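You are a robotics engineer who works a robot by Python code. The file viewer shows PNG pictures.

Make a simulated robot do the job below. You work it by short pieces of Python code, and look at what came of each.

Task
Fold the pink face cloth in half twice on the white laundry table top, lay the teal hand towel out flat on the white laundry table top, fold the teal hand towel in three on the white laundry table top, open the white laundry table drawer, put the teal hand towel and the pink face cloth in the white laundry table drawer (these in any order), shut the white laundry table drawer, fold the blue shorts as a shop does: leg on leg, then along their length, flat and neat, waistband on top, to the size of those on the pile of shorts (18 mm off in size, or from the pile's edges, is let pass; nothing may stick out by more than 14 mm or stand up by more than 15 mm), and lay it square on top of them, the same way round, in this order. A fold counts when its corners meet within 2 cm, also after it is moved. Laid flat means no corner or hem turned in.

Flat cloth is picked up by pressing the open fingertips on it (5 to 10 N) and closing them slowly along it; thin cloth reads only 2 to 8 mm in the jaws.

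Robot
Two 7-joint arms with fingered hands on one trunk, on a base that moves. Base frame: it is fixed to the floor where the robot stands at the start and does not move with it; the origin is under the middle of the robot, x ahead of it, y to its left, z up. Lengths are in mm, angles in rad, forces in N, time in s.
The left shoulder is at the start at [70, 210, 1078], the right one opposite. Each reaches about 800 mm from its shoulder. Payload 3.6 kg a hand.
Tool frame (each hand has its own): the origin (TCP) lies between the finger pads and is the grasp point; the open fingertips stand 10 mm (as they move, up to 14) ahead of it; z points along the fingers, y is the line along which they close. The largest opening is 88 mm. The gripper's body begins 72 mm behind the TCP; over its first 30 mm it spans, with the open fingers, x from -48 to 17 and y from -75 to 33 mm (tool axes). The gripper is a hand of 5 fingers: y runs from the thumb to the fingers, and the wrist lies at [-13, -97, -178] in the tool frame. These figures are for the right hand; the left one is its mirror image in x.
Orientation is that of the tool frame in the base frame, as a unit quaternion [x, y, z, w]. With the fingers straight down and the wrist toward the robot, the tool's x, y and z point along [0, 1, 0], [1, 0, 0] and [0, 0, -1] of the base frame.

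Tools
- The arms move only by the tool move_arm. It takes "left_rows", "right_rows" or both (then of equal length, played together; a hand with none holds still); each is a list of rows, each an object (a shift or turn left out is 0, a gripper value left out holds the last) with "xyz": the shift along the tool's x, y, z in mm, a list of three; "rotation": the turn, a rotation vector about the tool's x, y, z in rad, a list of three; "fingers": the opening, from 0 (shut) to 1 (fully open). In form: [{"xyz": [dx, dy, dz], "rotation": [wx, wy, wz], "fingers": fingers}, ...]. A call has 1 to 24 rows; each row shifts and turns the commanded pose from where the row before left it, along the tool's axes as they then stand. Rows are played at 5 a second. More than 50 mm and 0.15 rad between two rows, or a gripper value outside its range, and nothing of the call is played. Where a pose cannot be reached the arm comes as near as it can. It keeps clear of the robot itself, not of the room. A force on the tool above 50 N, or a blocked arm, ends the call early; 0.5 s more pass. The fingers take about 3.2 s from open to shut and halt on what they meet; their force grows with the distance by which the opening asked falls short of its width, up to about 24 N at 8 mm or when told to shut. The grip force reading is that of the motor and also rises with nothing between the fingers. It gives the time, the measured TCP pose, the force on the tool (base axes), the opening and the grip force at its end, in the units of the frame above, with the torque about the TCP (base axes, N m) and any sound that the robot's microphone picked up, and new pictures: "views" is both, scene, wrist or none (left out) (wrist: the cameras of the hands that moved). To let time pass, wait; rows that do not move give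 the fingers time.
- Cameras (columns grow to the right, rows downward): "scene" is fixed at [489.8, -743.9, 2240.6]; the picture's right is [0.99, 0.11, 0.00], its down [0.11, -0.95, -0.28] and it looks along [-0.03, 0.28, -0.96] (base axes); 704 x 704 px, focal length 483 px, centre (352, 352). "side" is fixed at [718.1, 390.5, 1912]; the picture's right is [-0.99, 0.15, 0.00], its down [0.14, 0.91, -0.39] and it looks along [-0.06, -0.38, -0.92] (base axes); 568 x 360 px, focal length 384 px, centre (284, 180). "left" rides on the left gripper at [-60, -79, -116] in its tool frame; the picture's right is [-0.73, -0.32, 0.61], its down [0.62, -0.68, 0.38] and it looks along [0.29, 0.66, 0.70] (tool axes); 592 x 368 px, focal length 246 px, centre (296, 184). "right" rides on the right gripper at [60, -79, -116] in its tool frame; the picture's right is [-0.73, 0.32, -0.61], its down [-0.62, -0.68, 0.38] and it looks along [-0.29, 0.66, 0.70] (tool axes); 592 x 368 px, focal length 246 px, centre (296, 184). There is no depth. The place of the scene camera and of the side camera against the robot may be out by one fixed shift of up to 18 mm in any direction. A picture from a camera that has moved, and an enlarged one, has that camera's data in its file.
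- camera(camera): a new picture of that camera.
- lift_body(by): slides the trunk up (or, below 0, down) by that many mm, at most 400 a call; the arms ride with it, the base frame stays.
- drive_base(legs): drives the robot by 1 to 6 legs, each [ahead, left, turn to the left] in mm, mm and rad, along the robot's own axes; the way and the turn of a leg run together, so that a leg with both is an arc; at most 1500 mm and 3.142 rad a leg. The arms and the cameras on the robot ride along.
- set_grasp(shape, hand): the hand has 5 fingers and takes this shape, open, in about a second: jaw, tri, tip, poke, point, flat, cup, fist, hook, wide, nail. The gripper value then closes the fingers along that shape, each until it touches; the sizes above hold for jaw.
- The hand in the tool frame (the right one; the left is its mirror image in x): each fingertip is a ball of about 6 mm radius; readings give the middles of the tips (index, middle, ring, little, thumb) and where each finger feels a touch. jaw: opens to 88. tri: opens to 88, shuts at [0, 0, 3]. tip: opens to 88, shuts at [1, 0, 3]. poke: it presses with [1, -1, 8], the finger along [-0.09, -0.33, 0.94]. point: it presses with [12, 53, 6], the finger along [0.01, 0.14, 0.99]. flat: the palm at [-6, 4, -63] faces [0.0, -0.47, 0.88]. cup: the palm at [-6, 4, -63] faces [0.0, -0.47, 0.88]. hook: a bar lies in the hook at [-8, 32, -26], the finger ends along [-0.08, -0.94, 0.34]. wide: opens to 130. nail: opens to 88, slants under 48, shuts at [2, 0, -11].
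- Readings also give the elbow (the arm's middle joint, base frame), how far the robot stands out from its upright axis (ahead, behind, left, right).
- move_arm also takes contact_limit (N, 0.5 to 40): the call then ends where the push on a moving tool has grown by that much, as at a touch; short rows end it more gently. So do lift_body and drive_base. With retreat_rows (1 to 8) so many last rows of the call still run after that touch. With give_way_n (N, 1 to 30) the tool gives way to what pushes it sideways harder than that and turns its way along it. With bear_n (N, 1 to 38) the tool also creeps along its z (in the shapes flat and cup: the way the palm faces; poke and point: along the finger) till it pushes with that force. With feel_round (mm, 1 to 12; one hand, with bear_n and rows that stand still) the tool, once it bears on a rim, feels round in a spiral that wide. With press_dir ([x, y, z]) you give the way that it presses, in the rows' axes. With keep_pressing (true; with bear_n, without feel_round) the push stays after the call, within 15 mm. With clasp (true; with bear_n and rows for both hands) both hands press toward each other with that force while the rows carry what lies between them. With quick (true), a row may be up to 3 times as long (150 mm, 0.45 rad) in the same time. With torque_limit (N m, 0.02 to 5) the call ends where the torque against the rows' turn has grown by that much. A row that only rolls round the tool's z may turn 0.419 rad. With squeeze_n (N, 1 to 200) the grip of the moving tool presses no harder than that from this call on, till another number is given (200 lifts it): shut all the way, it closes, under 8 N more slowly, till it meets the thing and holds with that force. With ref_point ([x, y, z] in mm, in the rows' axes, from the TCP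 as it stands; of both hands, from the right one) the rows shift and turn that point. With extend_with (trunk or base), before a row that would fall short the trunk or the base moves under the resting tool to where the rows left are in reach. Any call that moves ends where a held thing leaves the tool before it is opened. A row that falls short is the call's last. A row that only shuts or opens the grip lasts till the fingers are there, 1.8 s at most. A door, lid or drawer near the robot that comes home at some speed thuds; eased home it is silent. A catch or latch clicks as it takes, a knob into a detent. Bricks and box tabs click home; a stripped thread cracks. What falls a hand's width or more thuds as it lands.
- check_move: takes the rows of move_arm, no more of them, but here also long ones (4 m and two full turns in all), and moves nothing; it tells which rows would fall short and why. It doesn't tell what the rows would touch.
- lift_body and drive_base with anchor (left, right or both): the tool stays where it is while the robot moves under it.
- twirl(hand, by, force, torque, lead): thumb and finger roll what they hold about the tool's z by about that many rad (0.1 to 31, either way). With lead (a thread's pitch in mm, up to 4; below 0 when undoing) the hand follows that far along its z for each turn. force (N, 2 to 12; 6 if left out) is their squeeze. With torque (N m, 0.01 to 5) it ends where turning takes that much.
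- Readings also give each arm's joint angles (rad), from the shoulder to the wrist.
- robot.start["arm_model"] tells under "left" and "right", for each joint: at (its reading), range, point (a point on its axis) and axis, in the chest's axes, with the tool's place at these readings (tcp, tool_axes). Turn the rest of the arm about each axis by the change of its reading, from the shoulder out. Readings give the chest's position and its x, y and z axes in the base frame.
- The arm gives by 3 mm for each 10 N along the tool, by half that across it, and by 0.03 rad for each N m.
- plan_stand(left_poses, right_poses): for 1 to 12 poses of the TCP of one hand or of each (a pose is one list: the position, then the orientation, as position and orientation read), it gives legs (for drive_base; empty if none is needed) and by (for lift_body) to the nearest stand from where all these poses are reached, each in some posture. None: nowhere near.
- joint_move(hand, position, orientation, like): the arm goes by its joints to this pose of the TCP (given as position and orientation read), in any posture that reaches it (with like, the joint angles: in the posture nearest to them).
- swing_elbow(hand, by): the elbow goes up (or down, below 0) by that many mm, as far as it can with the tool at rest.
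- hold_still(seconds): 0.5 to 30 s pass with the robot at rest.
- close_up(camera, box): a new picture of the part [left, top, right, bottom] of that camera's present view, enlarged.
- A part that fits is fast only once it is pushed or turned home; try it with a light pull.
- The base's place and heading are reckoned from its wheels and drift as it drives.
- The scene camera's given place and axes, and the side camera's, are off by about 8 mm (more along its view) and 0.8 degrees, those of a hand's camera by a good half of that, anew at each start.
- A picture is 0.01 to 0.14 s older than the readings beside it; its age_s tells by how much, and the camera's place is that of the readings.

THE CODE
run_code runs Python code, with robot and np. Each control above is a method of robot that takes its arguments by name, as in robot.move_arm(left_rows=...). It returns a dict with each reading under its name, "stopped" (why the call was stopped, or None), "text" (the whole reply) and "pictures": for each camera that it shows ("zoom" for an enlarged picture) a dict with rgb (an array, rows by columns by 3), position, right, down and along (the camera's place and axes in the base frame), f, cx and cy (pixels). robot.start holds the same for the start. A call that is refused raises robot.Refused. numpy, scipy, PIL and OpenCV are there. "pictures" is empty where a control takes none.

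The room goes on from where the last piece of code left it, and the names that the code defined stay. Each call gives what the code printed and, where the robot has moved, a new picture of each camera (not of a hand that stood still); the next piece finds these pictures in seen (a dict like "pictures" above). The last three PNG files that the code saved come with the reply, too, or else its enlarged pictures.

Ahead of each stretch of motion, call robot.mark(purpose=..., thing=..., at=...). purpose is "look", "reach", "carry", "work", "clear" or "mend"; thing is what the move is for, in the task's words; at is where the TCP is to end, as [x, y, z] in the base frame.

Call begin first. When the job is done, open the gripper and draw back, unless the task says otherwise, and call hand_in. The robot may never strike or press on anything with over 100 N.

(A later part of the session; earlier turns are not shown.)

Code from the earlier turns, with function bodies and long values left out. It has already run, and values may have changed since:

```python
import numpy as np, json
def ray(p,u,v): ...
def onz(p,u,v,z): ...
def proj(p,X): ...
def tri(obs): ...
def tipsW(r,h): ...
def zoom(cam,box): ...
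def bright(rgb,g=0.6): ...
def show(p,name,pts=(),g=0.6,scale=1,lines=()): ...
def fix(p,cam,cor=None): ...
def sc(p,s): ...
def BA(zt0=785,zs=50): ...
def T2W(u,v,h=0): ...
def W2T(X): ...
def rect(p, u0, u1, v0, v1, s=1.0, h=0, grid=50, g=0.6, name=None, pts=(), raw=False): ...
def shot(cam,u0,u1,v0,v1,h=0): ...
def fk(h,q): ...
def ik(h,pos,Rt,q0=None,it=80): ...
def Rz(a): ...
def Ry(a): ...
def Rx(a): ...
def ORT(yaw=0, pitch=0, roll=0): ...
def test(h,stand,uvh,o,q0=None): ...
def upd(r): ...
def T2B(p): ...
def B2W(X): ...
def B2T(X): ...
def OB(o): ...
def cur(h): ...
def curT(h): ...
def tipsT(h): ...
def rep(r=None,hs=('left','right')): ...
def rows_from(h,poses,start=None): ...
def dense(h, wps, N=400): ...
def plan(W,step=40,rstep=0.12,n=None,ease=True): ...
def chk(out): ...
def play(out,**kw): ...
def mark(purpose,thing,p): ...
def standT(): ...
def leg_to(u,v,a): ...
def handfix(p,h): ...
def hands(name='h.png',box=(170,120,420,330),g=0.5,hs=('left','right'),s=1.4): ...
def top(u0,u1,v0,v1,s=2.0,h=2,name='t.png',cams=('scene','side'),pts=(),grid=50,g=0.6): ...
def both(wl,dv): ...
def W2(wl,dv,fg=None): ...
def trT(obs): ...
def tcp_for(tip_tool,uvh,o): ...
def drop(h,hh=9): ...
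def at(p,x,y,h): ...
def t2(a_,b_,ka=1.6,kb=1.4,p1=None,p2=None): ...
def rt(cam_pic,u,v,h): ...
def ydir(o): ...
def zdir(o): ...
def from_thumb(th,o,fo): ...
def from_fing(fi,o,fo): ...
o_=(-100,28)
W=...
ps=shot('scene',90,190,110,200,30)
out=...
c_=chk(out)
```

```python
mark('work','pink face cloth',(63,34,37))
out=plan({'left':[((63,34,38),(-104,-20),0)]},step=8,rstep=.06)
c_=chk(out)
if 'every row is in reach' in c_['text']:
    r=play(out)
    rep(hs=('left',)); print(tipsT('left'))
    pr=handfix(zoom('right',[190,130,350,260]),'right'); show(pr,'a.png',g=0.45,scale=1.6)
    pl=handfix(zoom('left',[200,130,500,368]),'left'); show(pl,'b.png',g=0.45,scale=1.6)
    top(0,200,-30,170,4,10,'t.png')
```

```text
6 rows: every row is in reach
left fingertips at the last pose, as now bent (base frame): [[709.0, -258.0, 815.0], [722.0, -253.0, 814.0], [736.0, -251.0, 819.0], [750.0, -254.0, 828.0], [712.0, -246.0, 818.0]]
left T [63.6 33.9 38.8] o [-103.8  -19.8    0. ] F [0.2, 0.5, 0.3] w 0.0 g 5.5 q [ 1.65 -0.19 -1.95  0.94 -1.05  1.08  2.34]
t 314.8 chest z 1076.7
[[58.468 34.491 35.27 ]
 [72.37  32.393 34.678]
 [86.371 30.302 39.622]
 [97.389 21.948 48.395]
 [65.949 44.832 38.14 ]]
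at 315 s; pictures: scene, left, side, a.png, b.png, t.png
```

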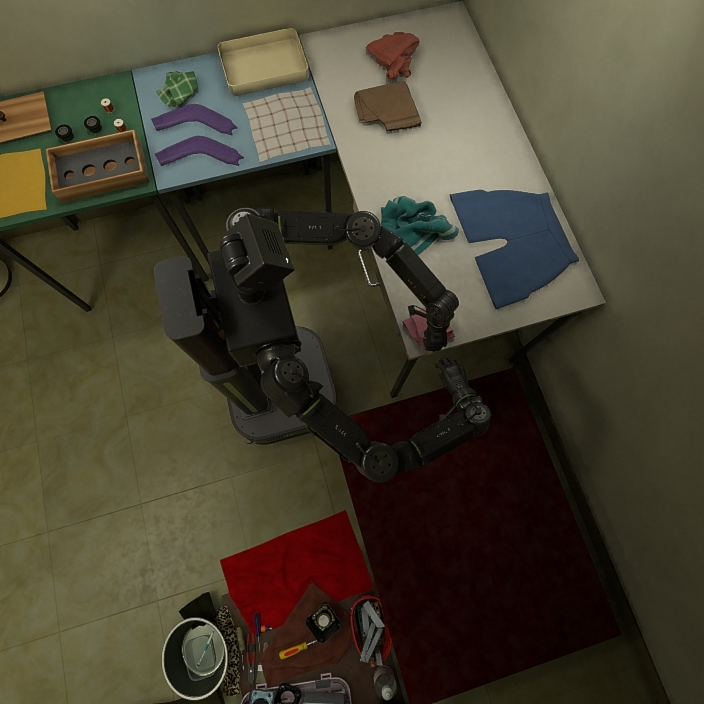

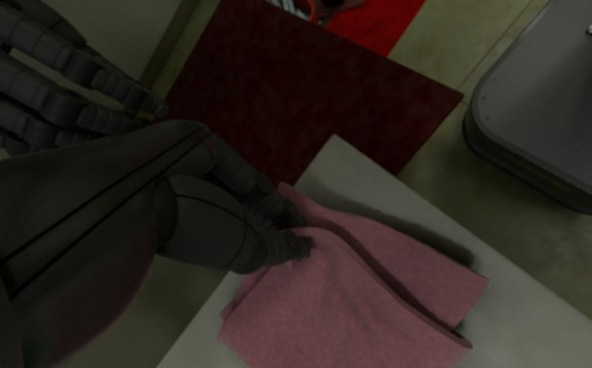

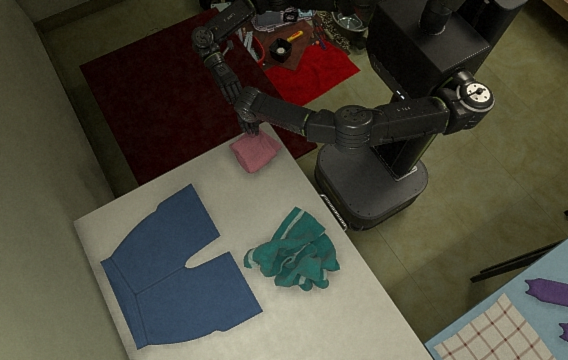

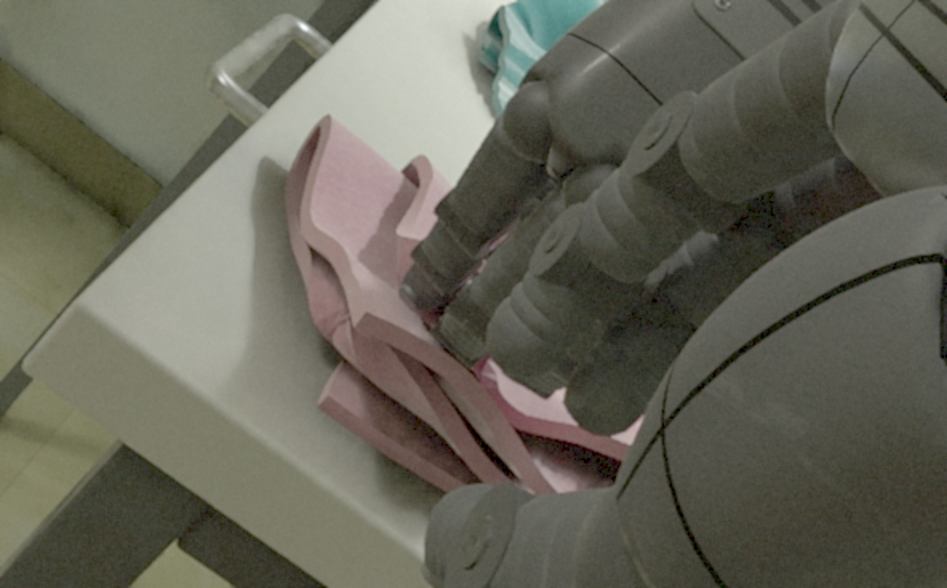

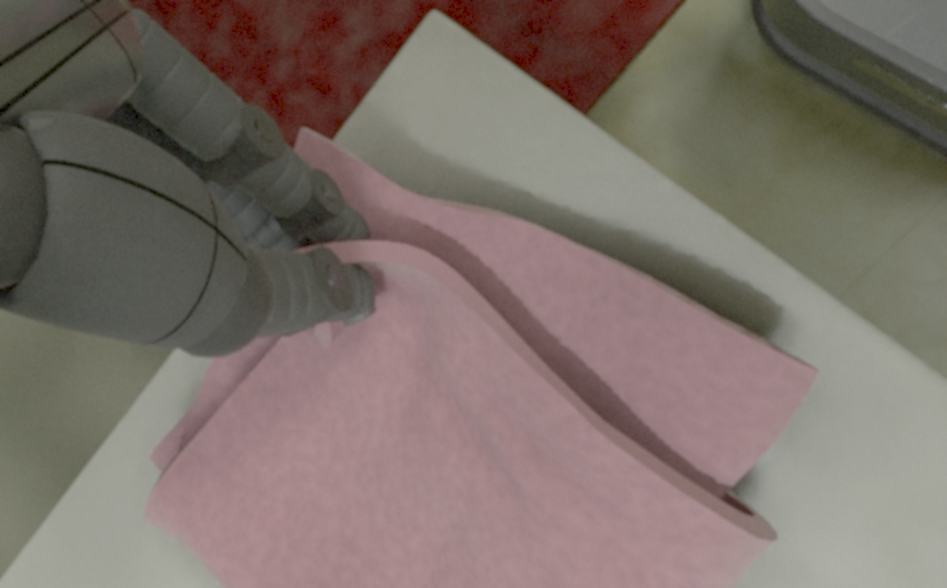

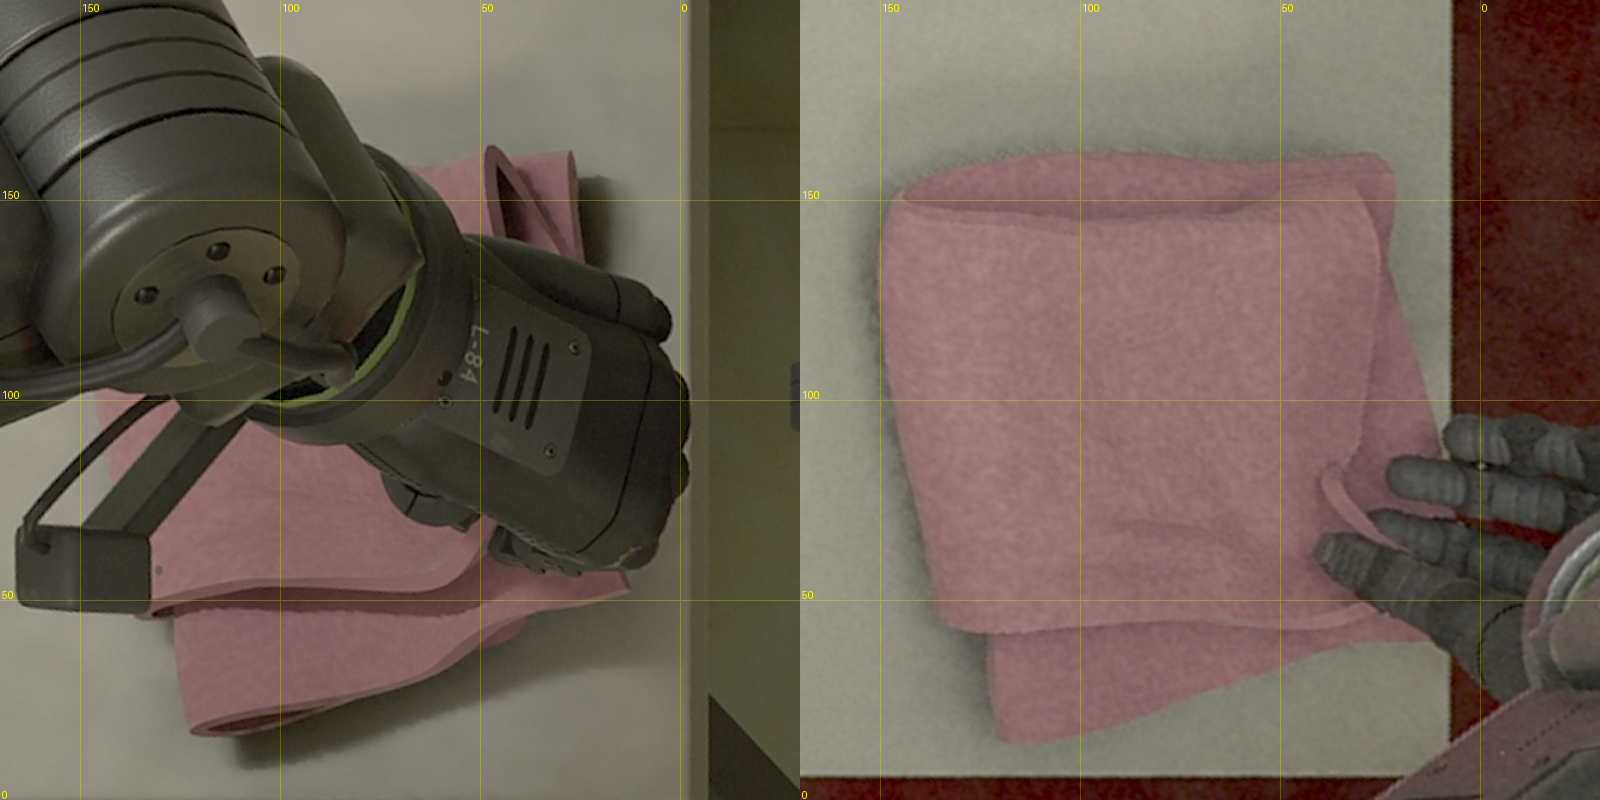

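```python
mark('clear','pink face cloth',(60,110,100))
r=play(plan({'left':[((63,30,42),(-104,-20),0.0)]},n=2,ease=False))
r=play(plan({'left':[((63,30,46),(-104,-20),0.2)]},n=4,ease=False))
out=plan({'left':[((63,33,72),(-102,-14),0.2),((55,115,105),(-92,10),0.15)],'right':[((61,-72,78),(92,30),0.19),((60,-30,66),(92,32),0.19)]},step=22)
c_=chk(out)
r=play(out)
rep()
pr=handfix(zoom('right',[190,150,370,290]),'right'); show(pr,'a.png',g=0.45,scale=1.6)
pl=handfix(zoom('left',[250,130,450,300]),'left'); show(pl,'b.png',g=0.45,scale=1.6)
top(0,200,-30,170,4,10,'t.png')
```

```text
8 rows: every row is in reach
left fingertips at the last pose, as now bent (base frame): [[675.0, -201.0, 885.0], [688.0, -196.0, 884.0], [701.0, -191.0, 888.0], [713.0, -186.0, 898.0], [669.0, -171.0, 880.0]]
right fingertips at the last pose, as now bent (base frame): [[725.0, -307.0, 851.0], [738.0, -300.0, 852.0], [752.0, -295.0, 854.0], [765.0, -293.0, 864.0], [741.0, -326.0, 836.0]]
left T [ 53.8 115.3 105.3] o [-92.3   9.9   0.2] F [0.0, 0.2, 0.2] w 13.2 g 0.1 q [ 1.45  0.45 -1.5   1.58 -1.24  0.87  2.51]
right T [ 60.4 -30.   66.1] o [91.9 32.1 -0.1] F [0.1, -0.2, -0.6] w 18.0 g 0.1 q [ 1.02  0.97 -1.15  1.36 -0.63  1.26  1.57]
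t 319.5 chest z 1077.7
at 320 s; pictures: scene, right, left, side, a.png, b.png, t.png
```

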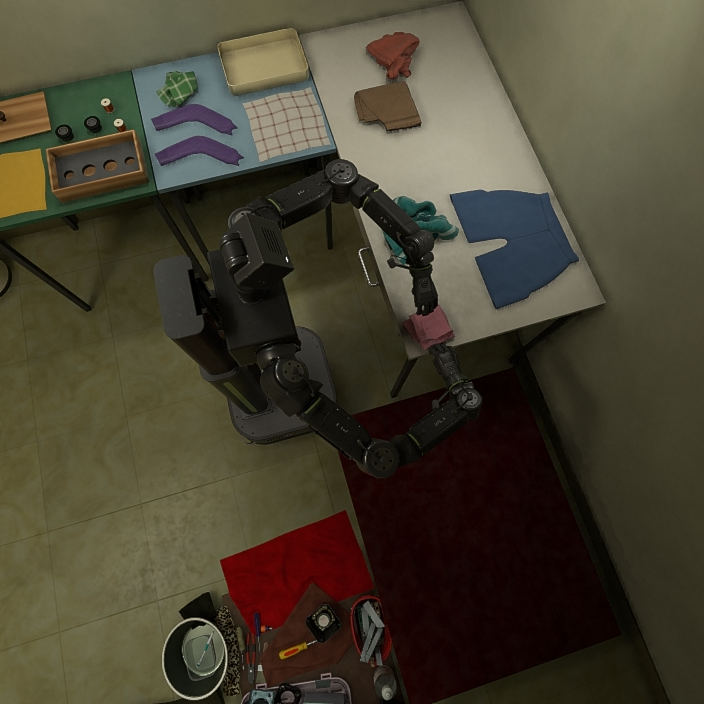

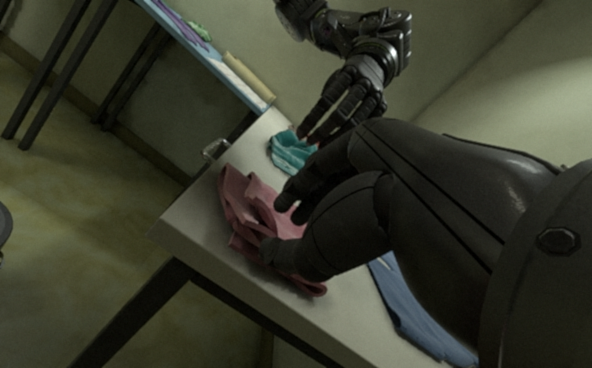

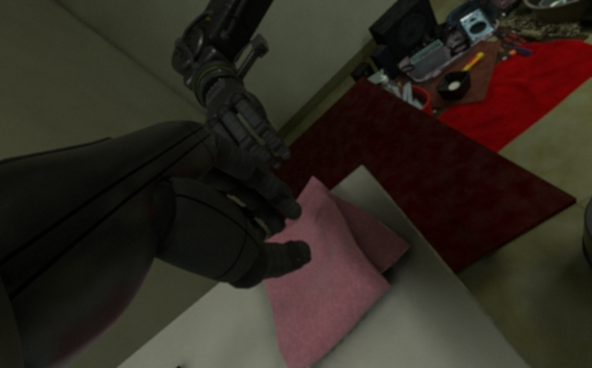

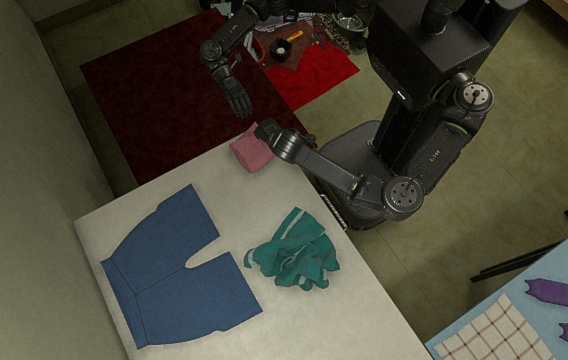

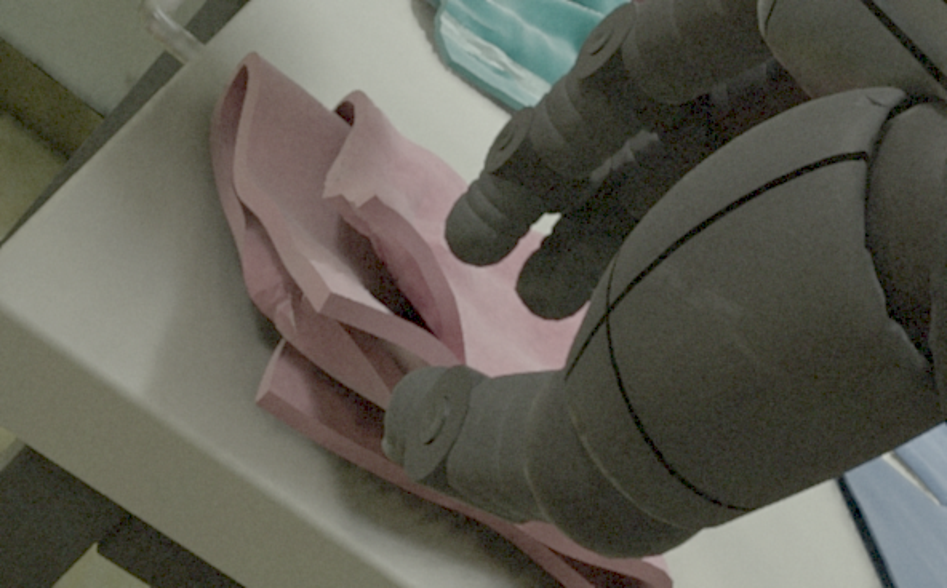

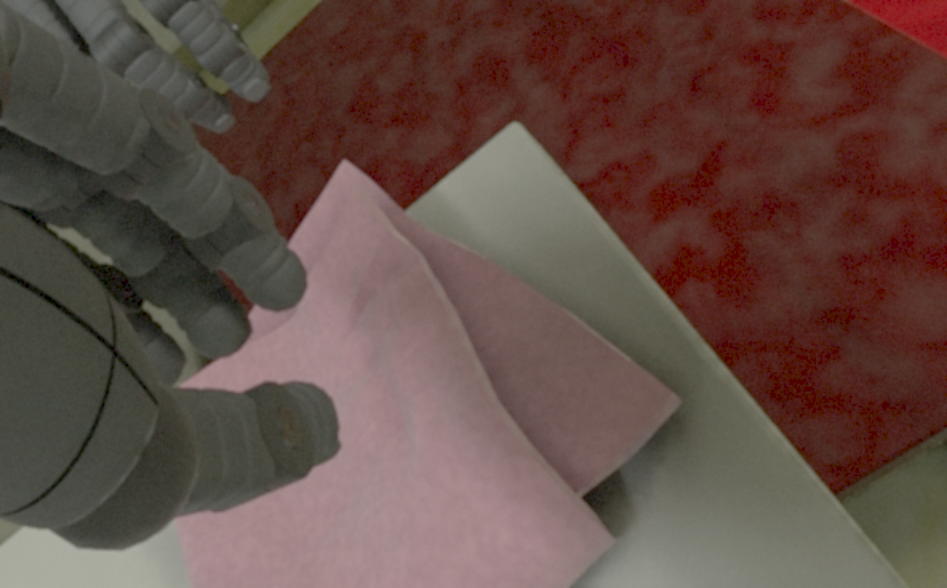

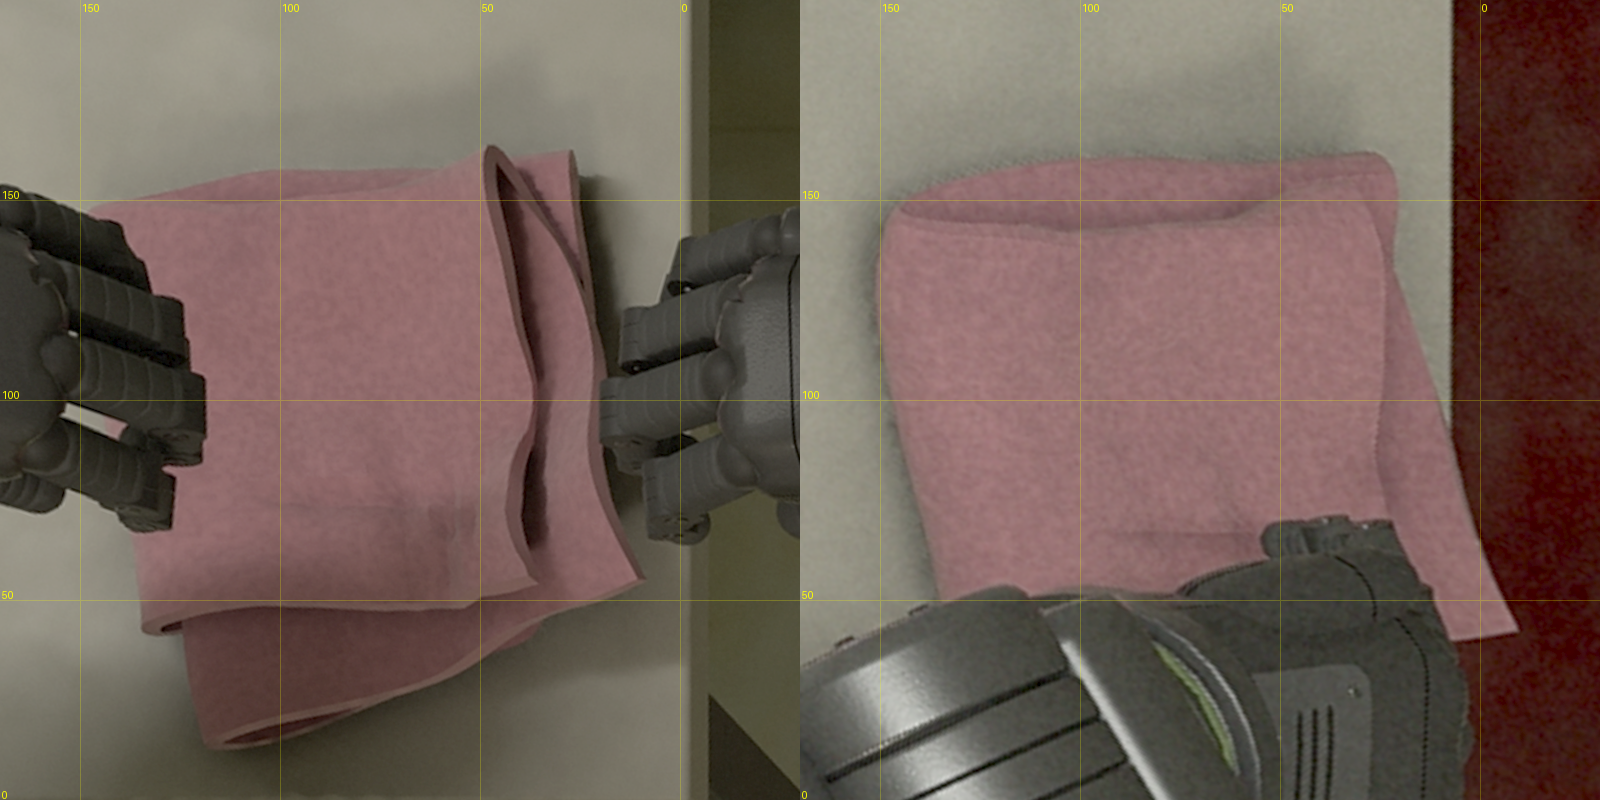

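```python
print('TL',trT([(pr,326/1.6,303/1.6),(pl,345/1.6,160/1.6)]),'BL?',trT([(pr,358/1.6,205/1.6),(pl,345/1.6,160/1.6)]))
mark('mend','pink face cloth',(64,62,38))
oR=(92,35)
WR=[(from_thumb(p_,oR,0.5),oR,0.5) for p_ in [(64,-12,42),(64,-6,21),(64,13,21),(64,15,31),(65,37,32)]]
WL=[((45,112,95),(-70,14),0.1),((32,100,75),(-45,18),0.05),((26,92,60),(-25,20),0.0),((26,88,50),(-15,20),0.0),((27,86,42),(-12,20),0.0)]
out=plan({'right':WR,'left':WL},step=12,rstep=.14)
c_=chk(out)
if 'every row is in reach' in c_['text']:
    r=play(out)
    rep(); print(tipsT('right'),tipsT('left'))
    pr=handfix(zoom('right',[170,140,380,320]),'right'); show(pr,'a.png',g=0.45,scale=1.6)
    pl=handfix(zoom('left',[200,100,480,320]),'left'); show(pl,'b.png',g=0.45,scale=1.6)
```

```text
TL (array([49.5,  2.2, 35.6]), [0.7, 0.7]) BL? (array([45.1, 17.3, 47.1]), [1.3, 1.3])
16 rows: every row is in reach
left fingertips at the last pose, as now bent (base frame): [[675.0, -225.0, 823.0], [673.0, -211.0, 822.0], [669.0, -197.0, 826.0], [665.0, -185.0, 836.0], [650.0, -225.0, 815.0]]
right fingertips at the last pose, as now bent (base frame): [[694.0, -223.0, 836.0], [708.0, -216.0, 836.0], [721.0, -212.0, 839.0], [735.0, -210.0, 848.0], [710.0, -242.0, 819.0]]
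left T [27.5 85.5 41.9] o [-11.9  20.   -0. ] F [0.7, 0.6, -0.1] w 0.0 g 3.2 q [ 1.91 -0.1  -2.27  1.96  0.6  -1.26  2.32]
right T [64.  58.5 49.9] o [91.9 34.8  0.1] F [-0.8, 0.4, -0.3] w 42.9 g 0.1 q [ 0.99  0.83 -1.18  1.42 -0.67  1.08  1.62]
t 323.5 chest z 1078.4
[[56.463 81.802 62.   ]
 [72.729 83.161 63.619]
 [86.572 82.283 66.061]
 [99.444 78.048 75.209]
 [64.353 36.671 30.552]] [[ 30.2    79.794  39.668]
 [ 32.979  93.618  39.721]
 [ 34.319 108.257  42.925]
 [ 35.116 120.766  52.802]
 [ 25.18   87.082  37.112]]
at 324 s; pictures: scene, right, left, side, a.png, b.png
```

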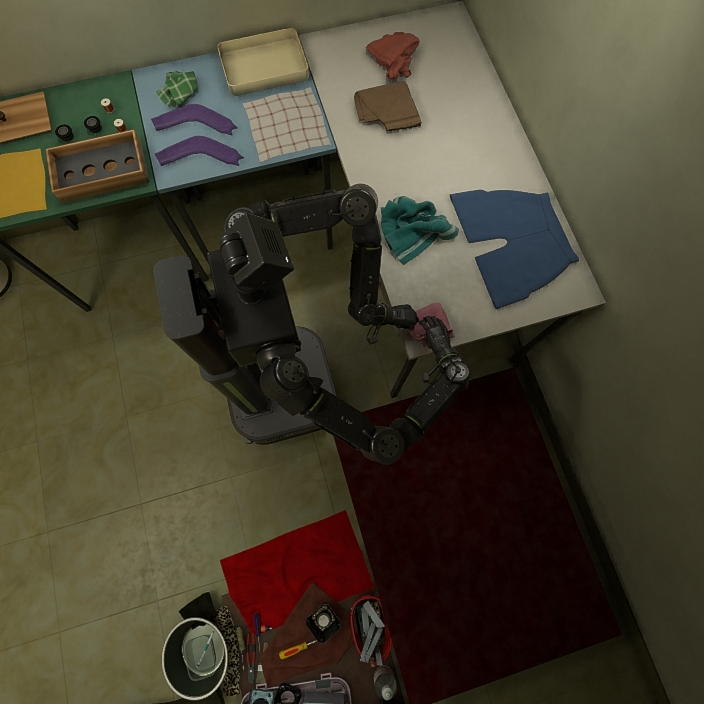

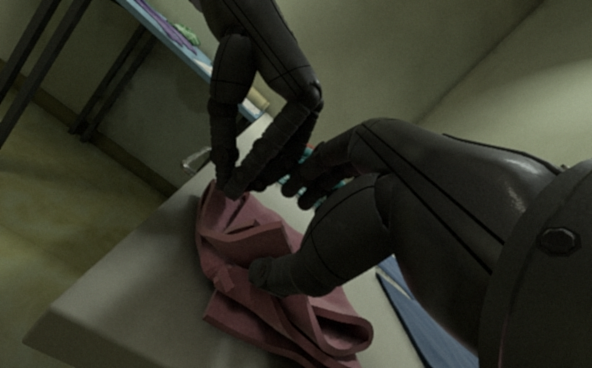

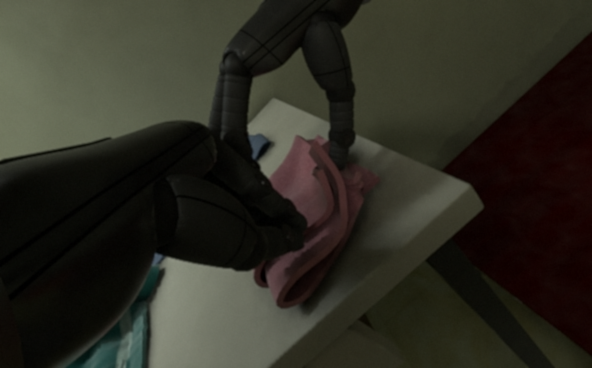

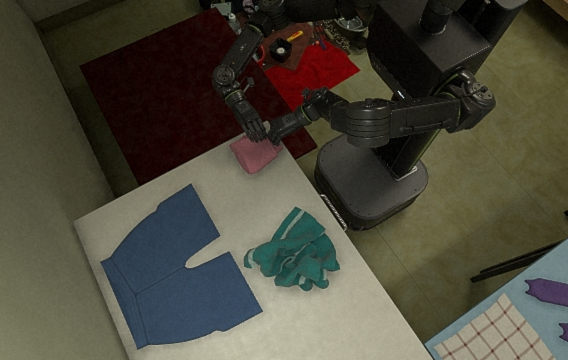

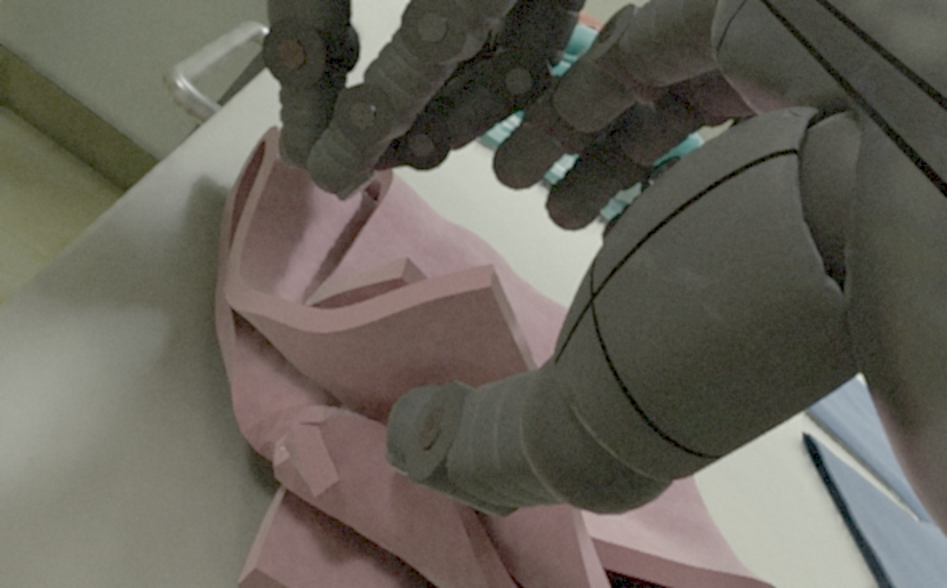

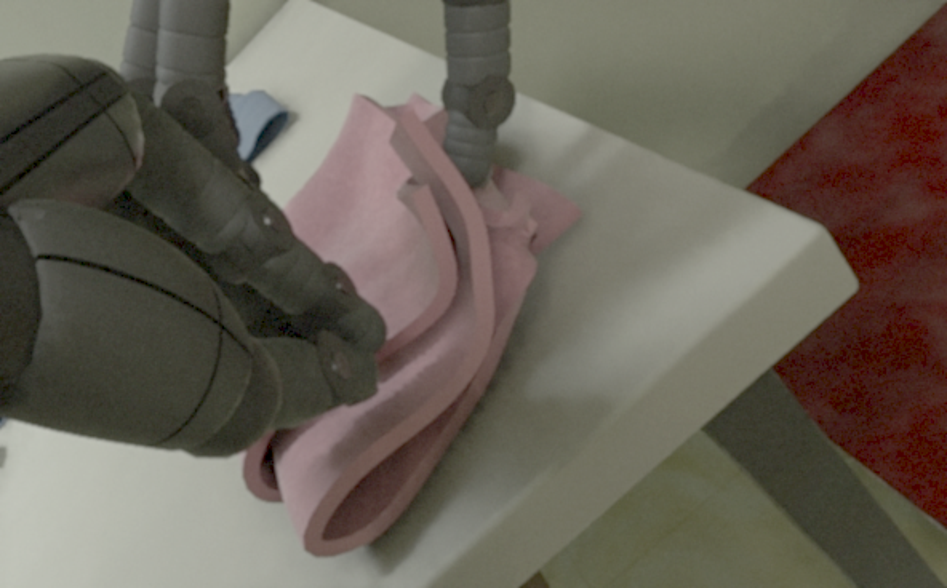

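```python
mark('mend','pink face cloth',(31,102,19))
out=plan({'right':[(from_thumb((64,36,22),oR,0.3),oR,0.3)],'left':[((28,83,30),(-12,20),0.0)]},n=5,ease=False)
r=play(out)
r=upd(robot.move_arm(right_rows=[{}]*7,bear_n=6,press_dir=[0,-np.sin(np.radians(35)),np.cos(np.radians(35))]))
rep(hs=('right',)); print(tipsT('right'))
pl=handfix(zoom('left',[200,100,480,320]),'left'); show(pl,'a.png',g=0.45,scale=1.6)
out=plan({'left':[((28.5,83,18.5),(-12,20),0),((31,100,18.5),(-12,20),0)]},step=5)
r=play(out)
rep(); print(tipsT('left'))
pr=handfix(zoom('right',[170,140,380,320]),'right'); show(pr,'b.png',g=0.45,scale=1.6)
pl=handfix(zoom('left',[200,100,480,320]),'left'); show(pl,'c.png',g=0.45,scale=1.6)
```

```text
right T [63.6 51.1 24.7] o [92.  35.3 -0.1] F [0.6, 0.2, 4.5] w 25.5 g 0.1 q [ 0.94  0.81 -1.18  1.35 -0.66  1.1   1.54]
t 327.6 chest z 1080.8
[[58.236 68.539 32.72 ]
 [72.451 68.311 33.222]
 [86.359 68.176 36.003]
 [99.498 63.857 44.661]
 [64.295 38.102 13.163]]
left T [30.2 99.5 18.7] o [-11.9  20.   -0. ] F [-0.2, 0.3, 0.8] w 0.0 g 6.6 q [ 1.73  0.02 -2.21  1.96  0.45 -1.34  2.2 ]
right T [63.5 51.4 24.5] o [92.  35.3 -0.1] F [0.0, 0.0, 3.9] w 28.2 g 0.1 q [ 0.94  0.81 -1.18  1.35 -0.66  1.1   1.53]
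t 330.1 chest z 1080.8
[[ 33.427  92.414  16.145]
 [ 36.223 107.767  15.556]
 [ 32.306 123.103  17.789]
 [ 34.665 135.692  27.898]
 [ 28.481  99.484  16.187]]
at 330 s; pictures: scene, right, left, side, a.png, b.png, c.png
```

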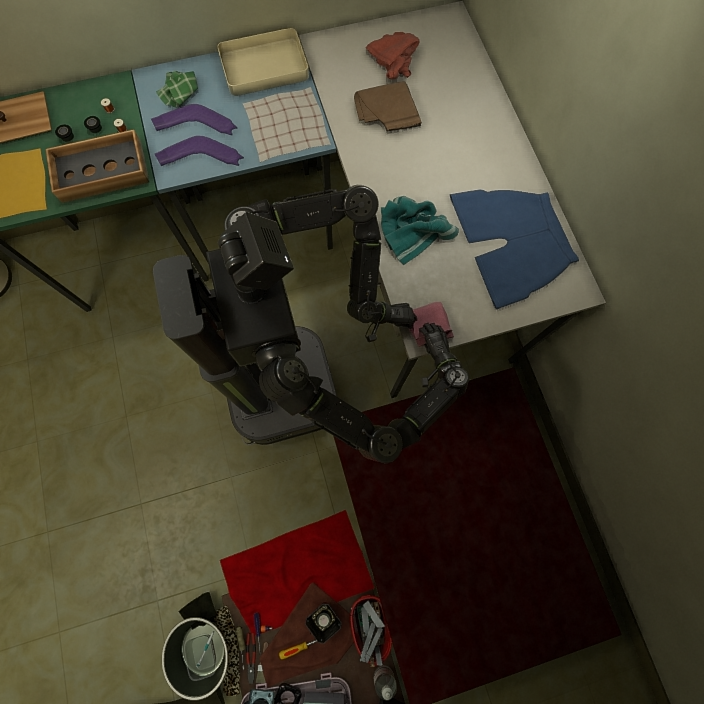

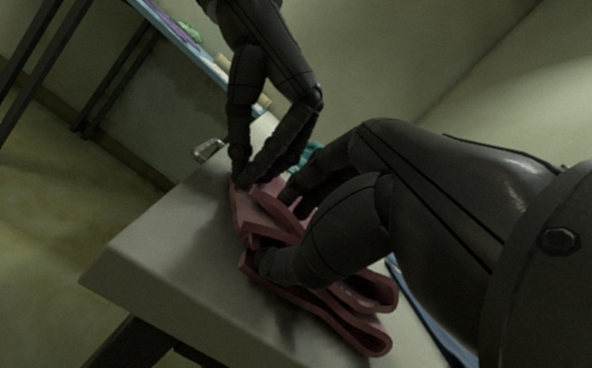

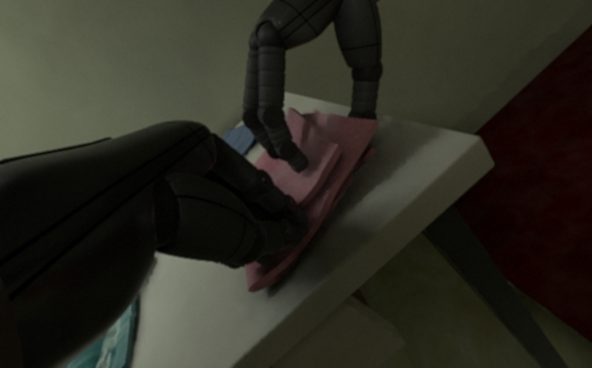

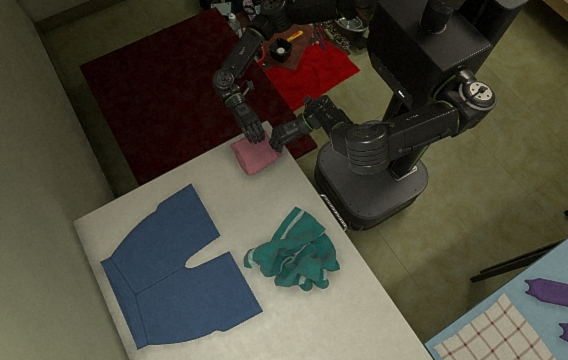

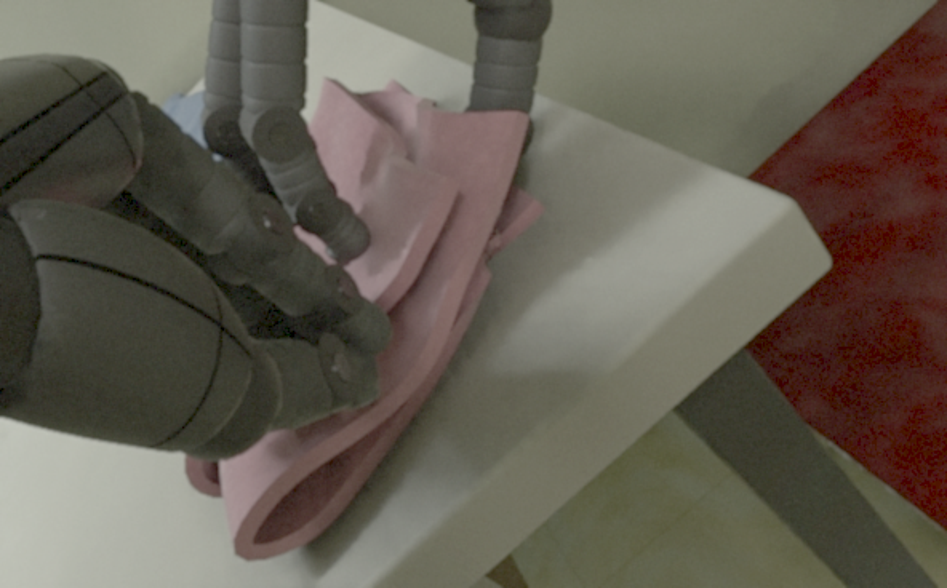

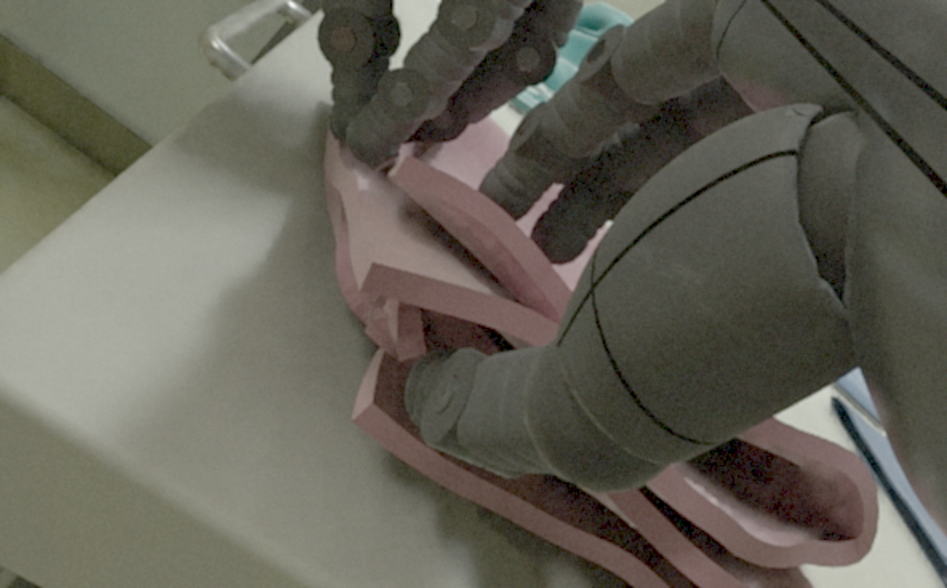

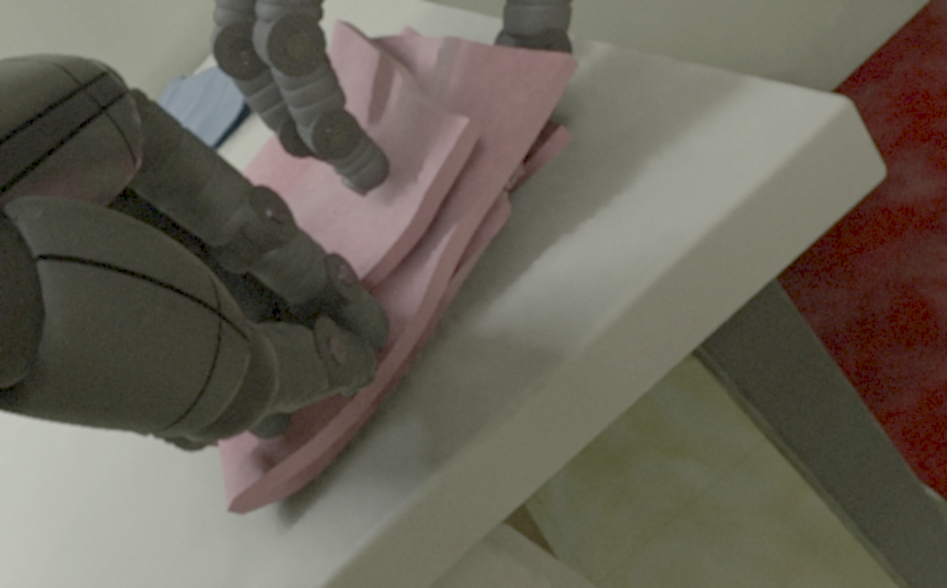

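```python
k=1/1.6
for nm,a_,b_ in [('TL',(370,277),(572,62)),('BL',(398,163),(472,128)),('BR',(356,412),(566,135)),('Capex',(372,325),(517,180))]:
    print(nm,trT([(pr,a_[0]*k,a_[1]*k),(pl,b_[0]*k,b_[1]*k)]))
print('C',[at(pr,410*k,357*k,hh) for hh in (8,14,20)])
pr2=handfix(zoom('right',[220,200,320,290]),'right'); show(pr2,'a.png',g=0.4,scale=1.6)
top(0,200,-30,170,4,10,'t.png')
```

```text
TL (array([38.1, 23.9, 24.4]), [0.3, 0.3])
BL (array([34. , 48. , 31.7]), [0.6, 0.6])
BR (array([53.2, 30.1,  2.2]), [0.9, 0.9])
Capex (array([49.6, 46.5,  5.9]), [0.2, 0.2])
C [array([56.6, 41.3,  8. ]), array([52.8, 30.6, 14. ]), array([49., 20., 20.])]
at 330 s; pictures: a.png, t.png
```

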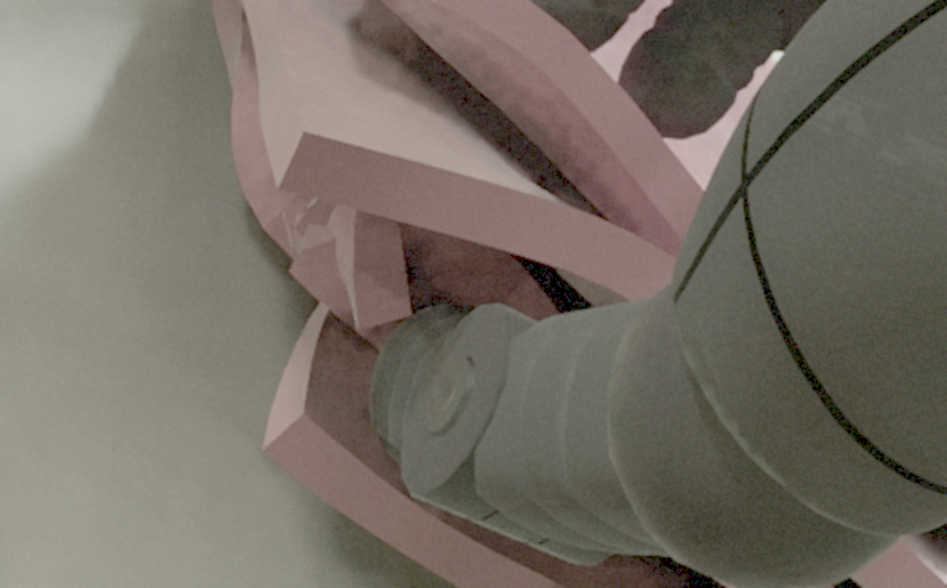

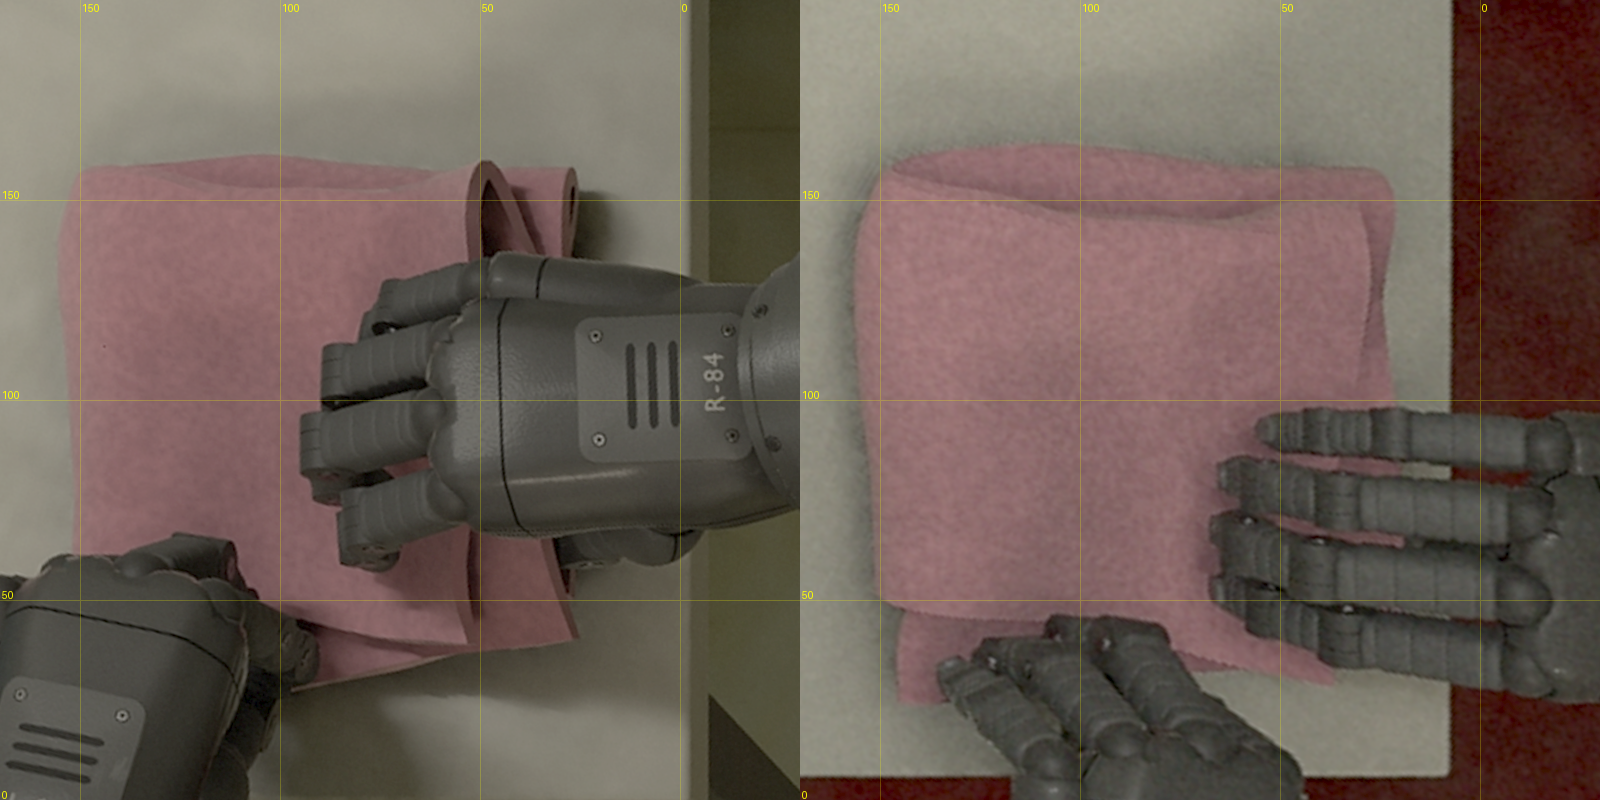

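```python
mark('mend','pink face cloth',(66,45,23))
r=upd(robot.move_arm(left_rows=[{}]*5,bear_n=5,press_dir=[0,-np.sin(np.radians(20)),np.cos(np.radians(20))]))
o1=(92,28); o2=(80,30)
out=plan({'right':[(from_thumb((64.3,37.5,15),o1,0.32),o1,0.32)]},n=2,ease=False); r=play(out)
print(tipsT('right'))
out=plan({'right':[(from_thumb((64.3,37,15),o2,0.14),o2,0.14)]},n=5,ease=False); out['right_rows']+=[{}]
r=play(out)
rep(); print(tipsT('right'))
pr=handfix(zoom('right',[170,140,380,320]),'right'); show(pr,'b.png',g=0.45,scale=1.6)
pl=handfix(zoom('left',[200,100,480,320]),'left'); show(pl,'c.png',g=0.45,scale=1.6)
top(0,200,-30,170,4,10,'t.png')
```

```text
[[58.23  73.203 32.119]
 [72.299 74.342 32.034]
 [86.655 72.802 35.504]
 [99.012 70.864 44.688]
 [64.823 36.025 12.78 ]]
left T [ 30.2 100.2  15.5] o [-11.9  20.   -0. ] F [0.1, -0.2, 3.6] w 0.0 g 6.2 q [ 1.72  0.02 -2.22  1.95  0.44 -1.34  2.2 ]
right T [65.4 46.8 24.4] o [79.9 29.9  0.1] F [-0.6, 1.6, -0.5] w 13.5 g 3.8 q [ 0.95  0.93 -1.22  1.57 -0.77  0.8   1.74]
t 334.0 chest z 1080.8
[[ 62.193  58.482  27.231]
 [ 76.647  56.944  28.486]
 [ 89.526  48.811  27.468]
 [101.519  42.501  36.85 ]
 [ 63.962  38.097  18.874]]
at 334 s; pictures: scene, right, left, side, b.png, c.png, t.png
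```

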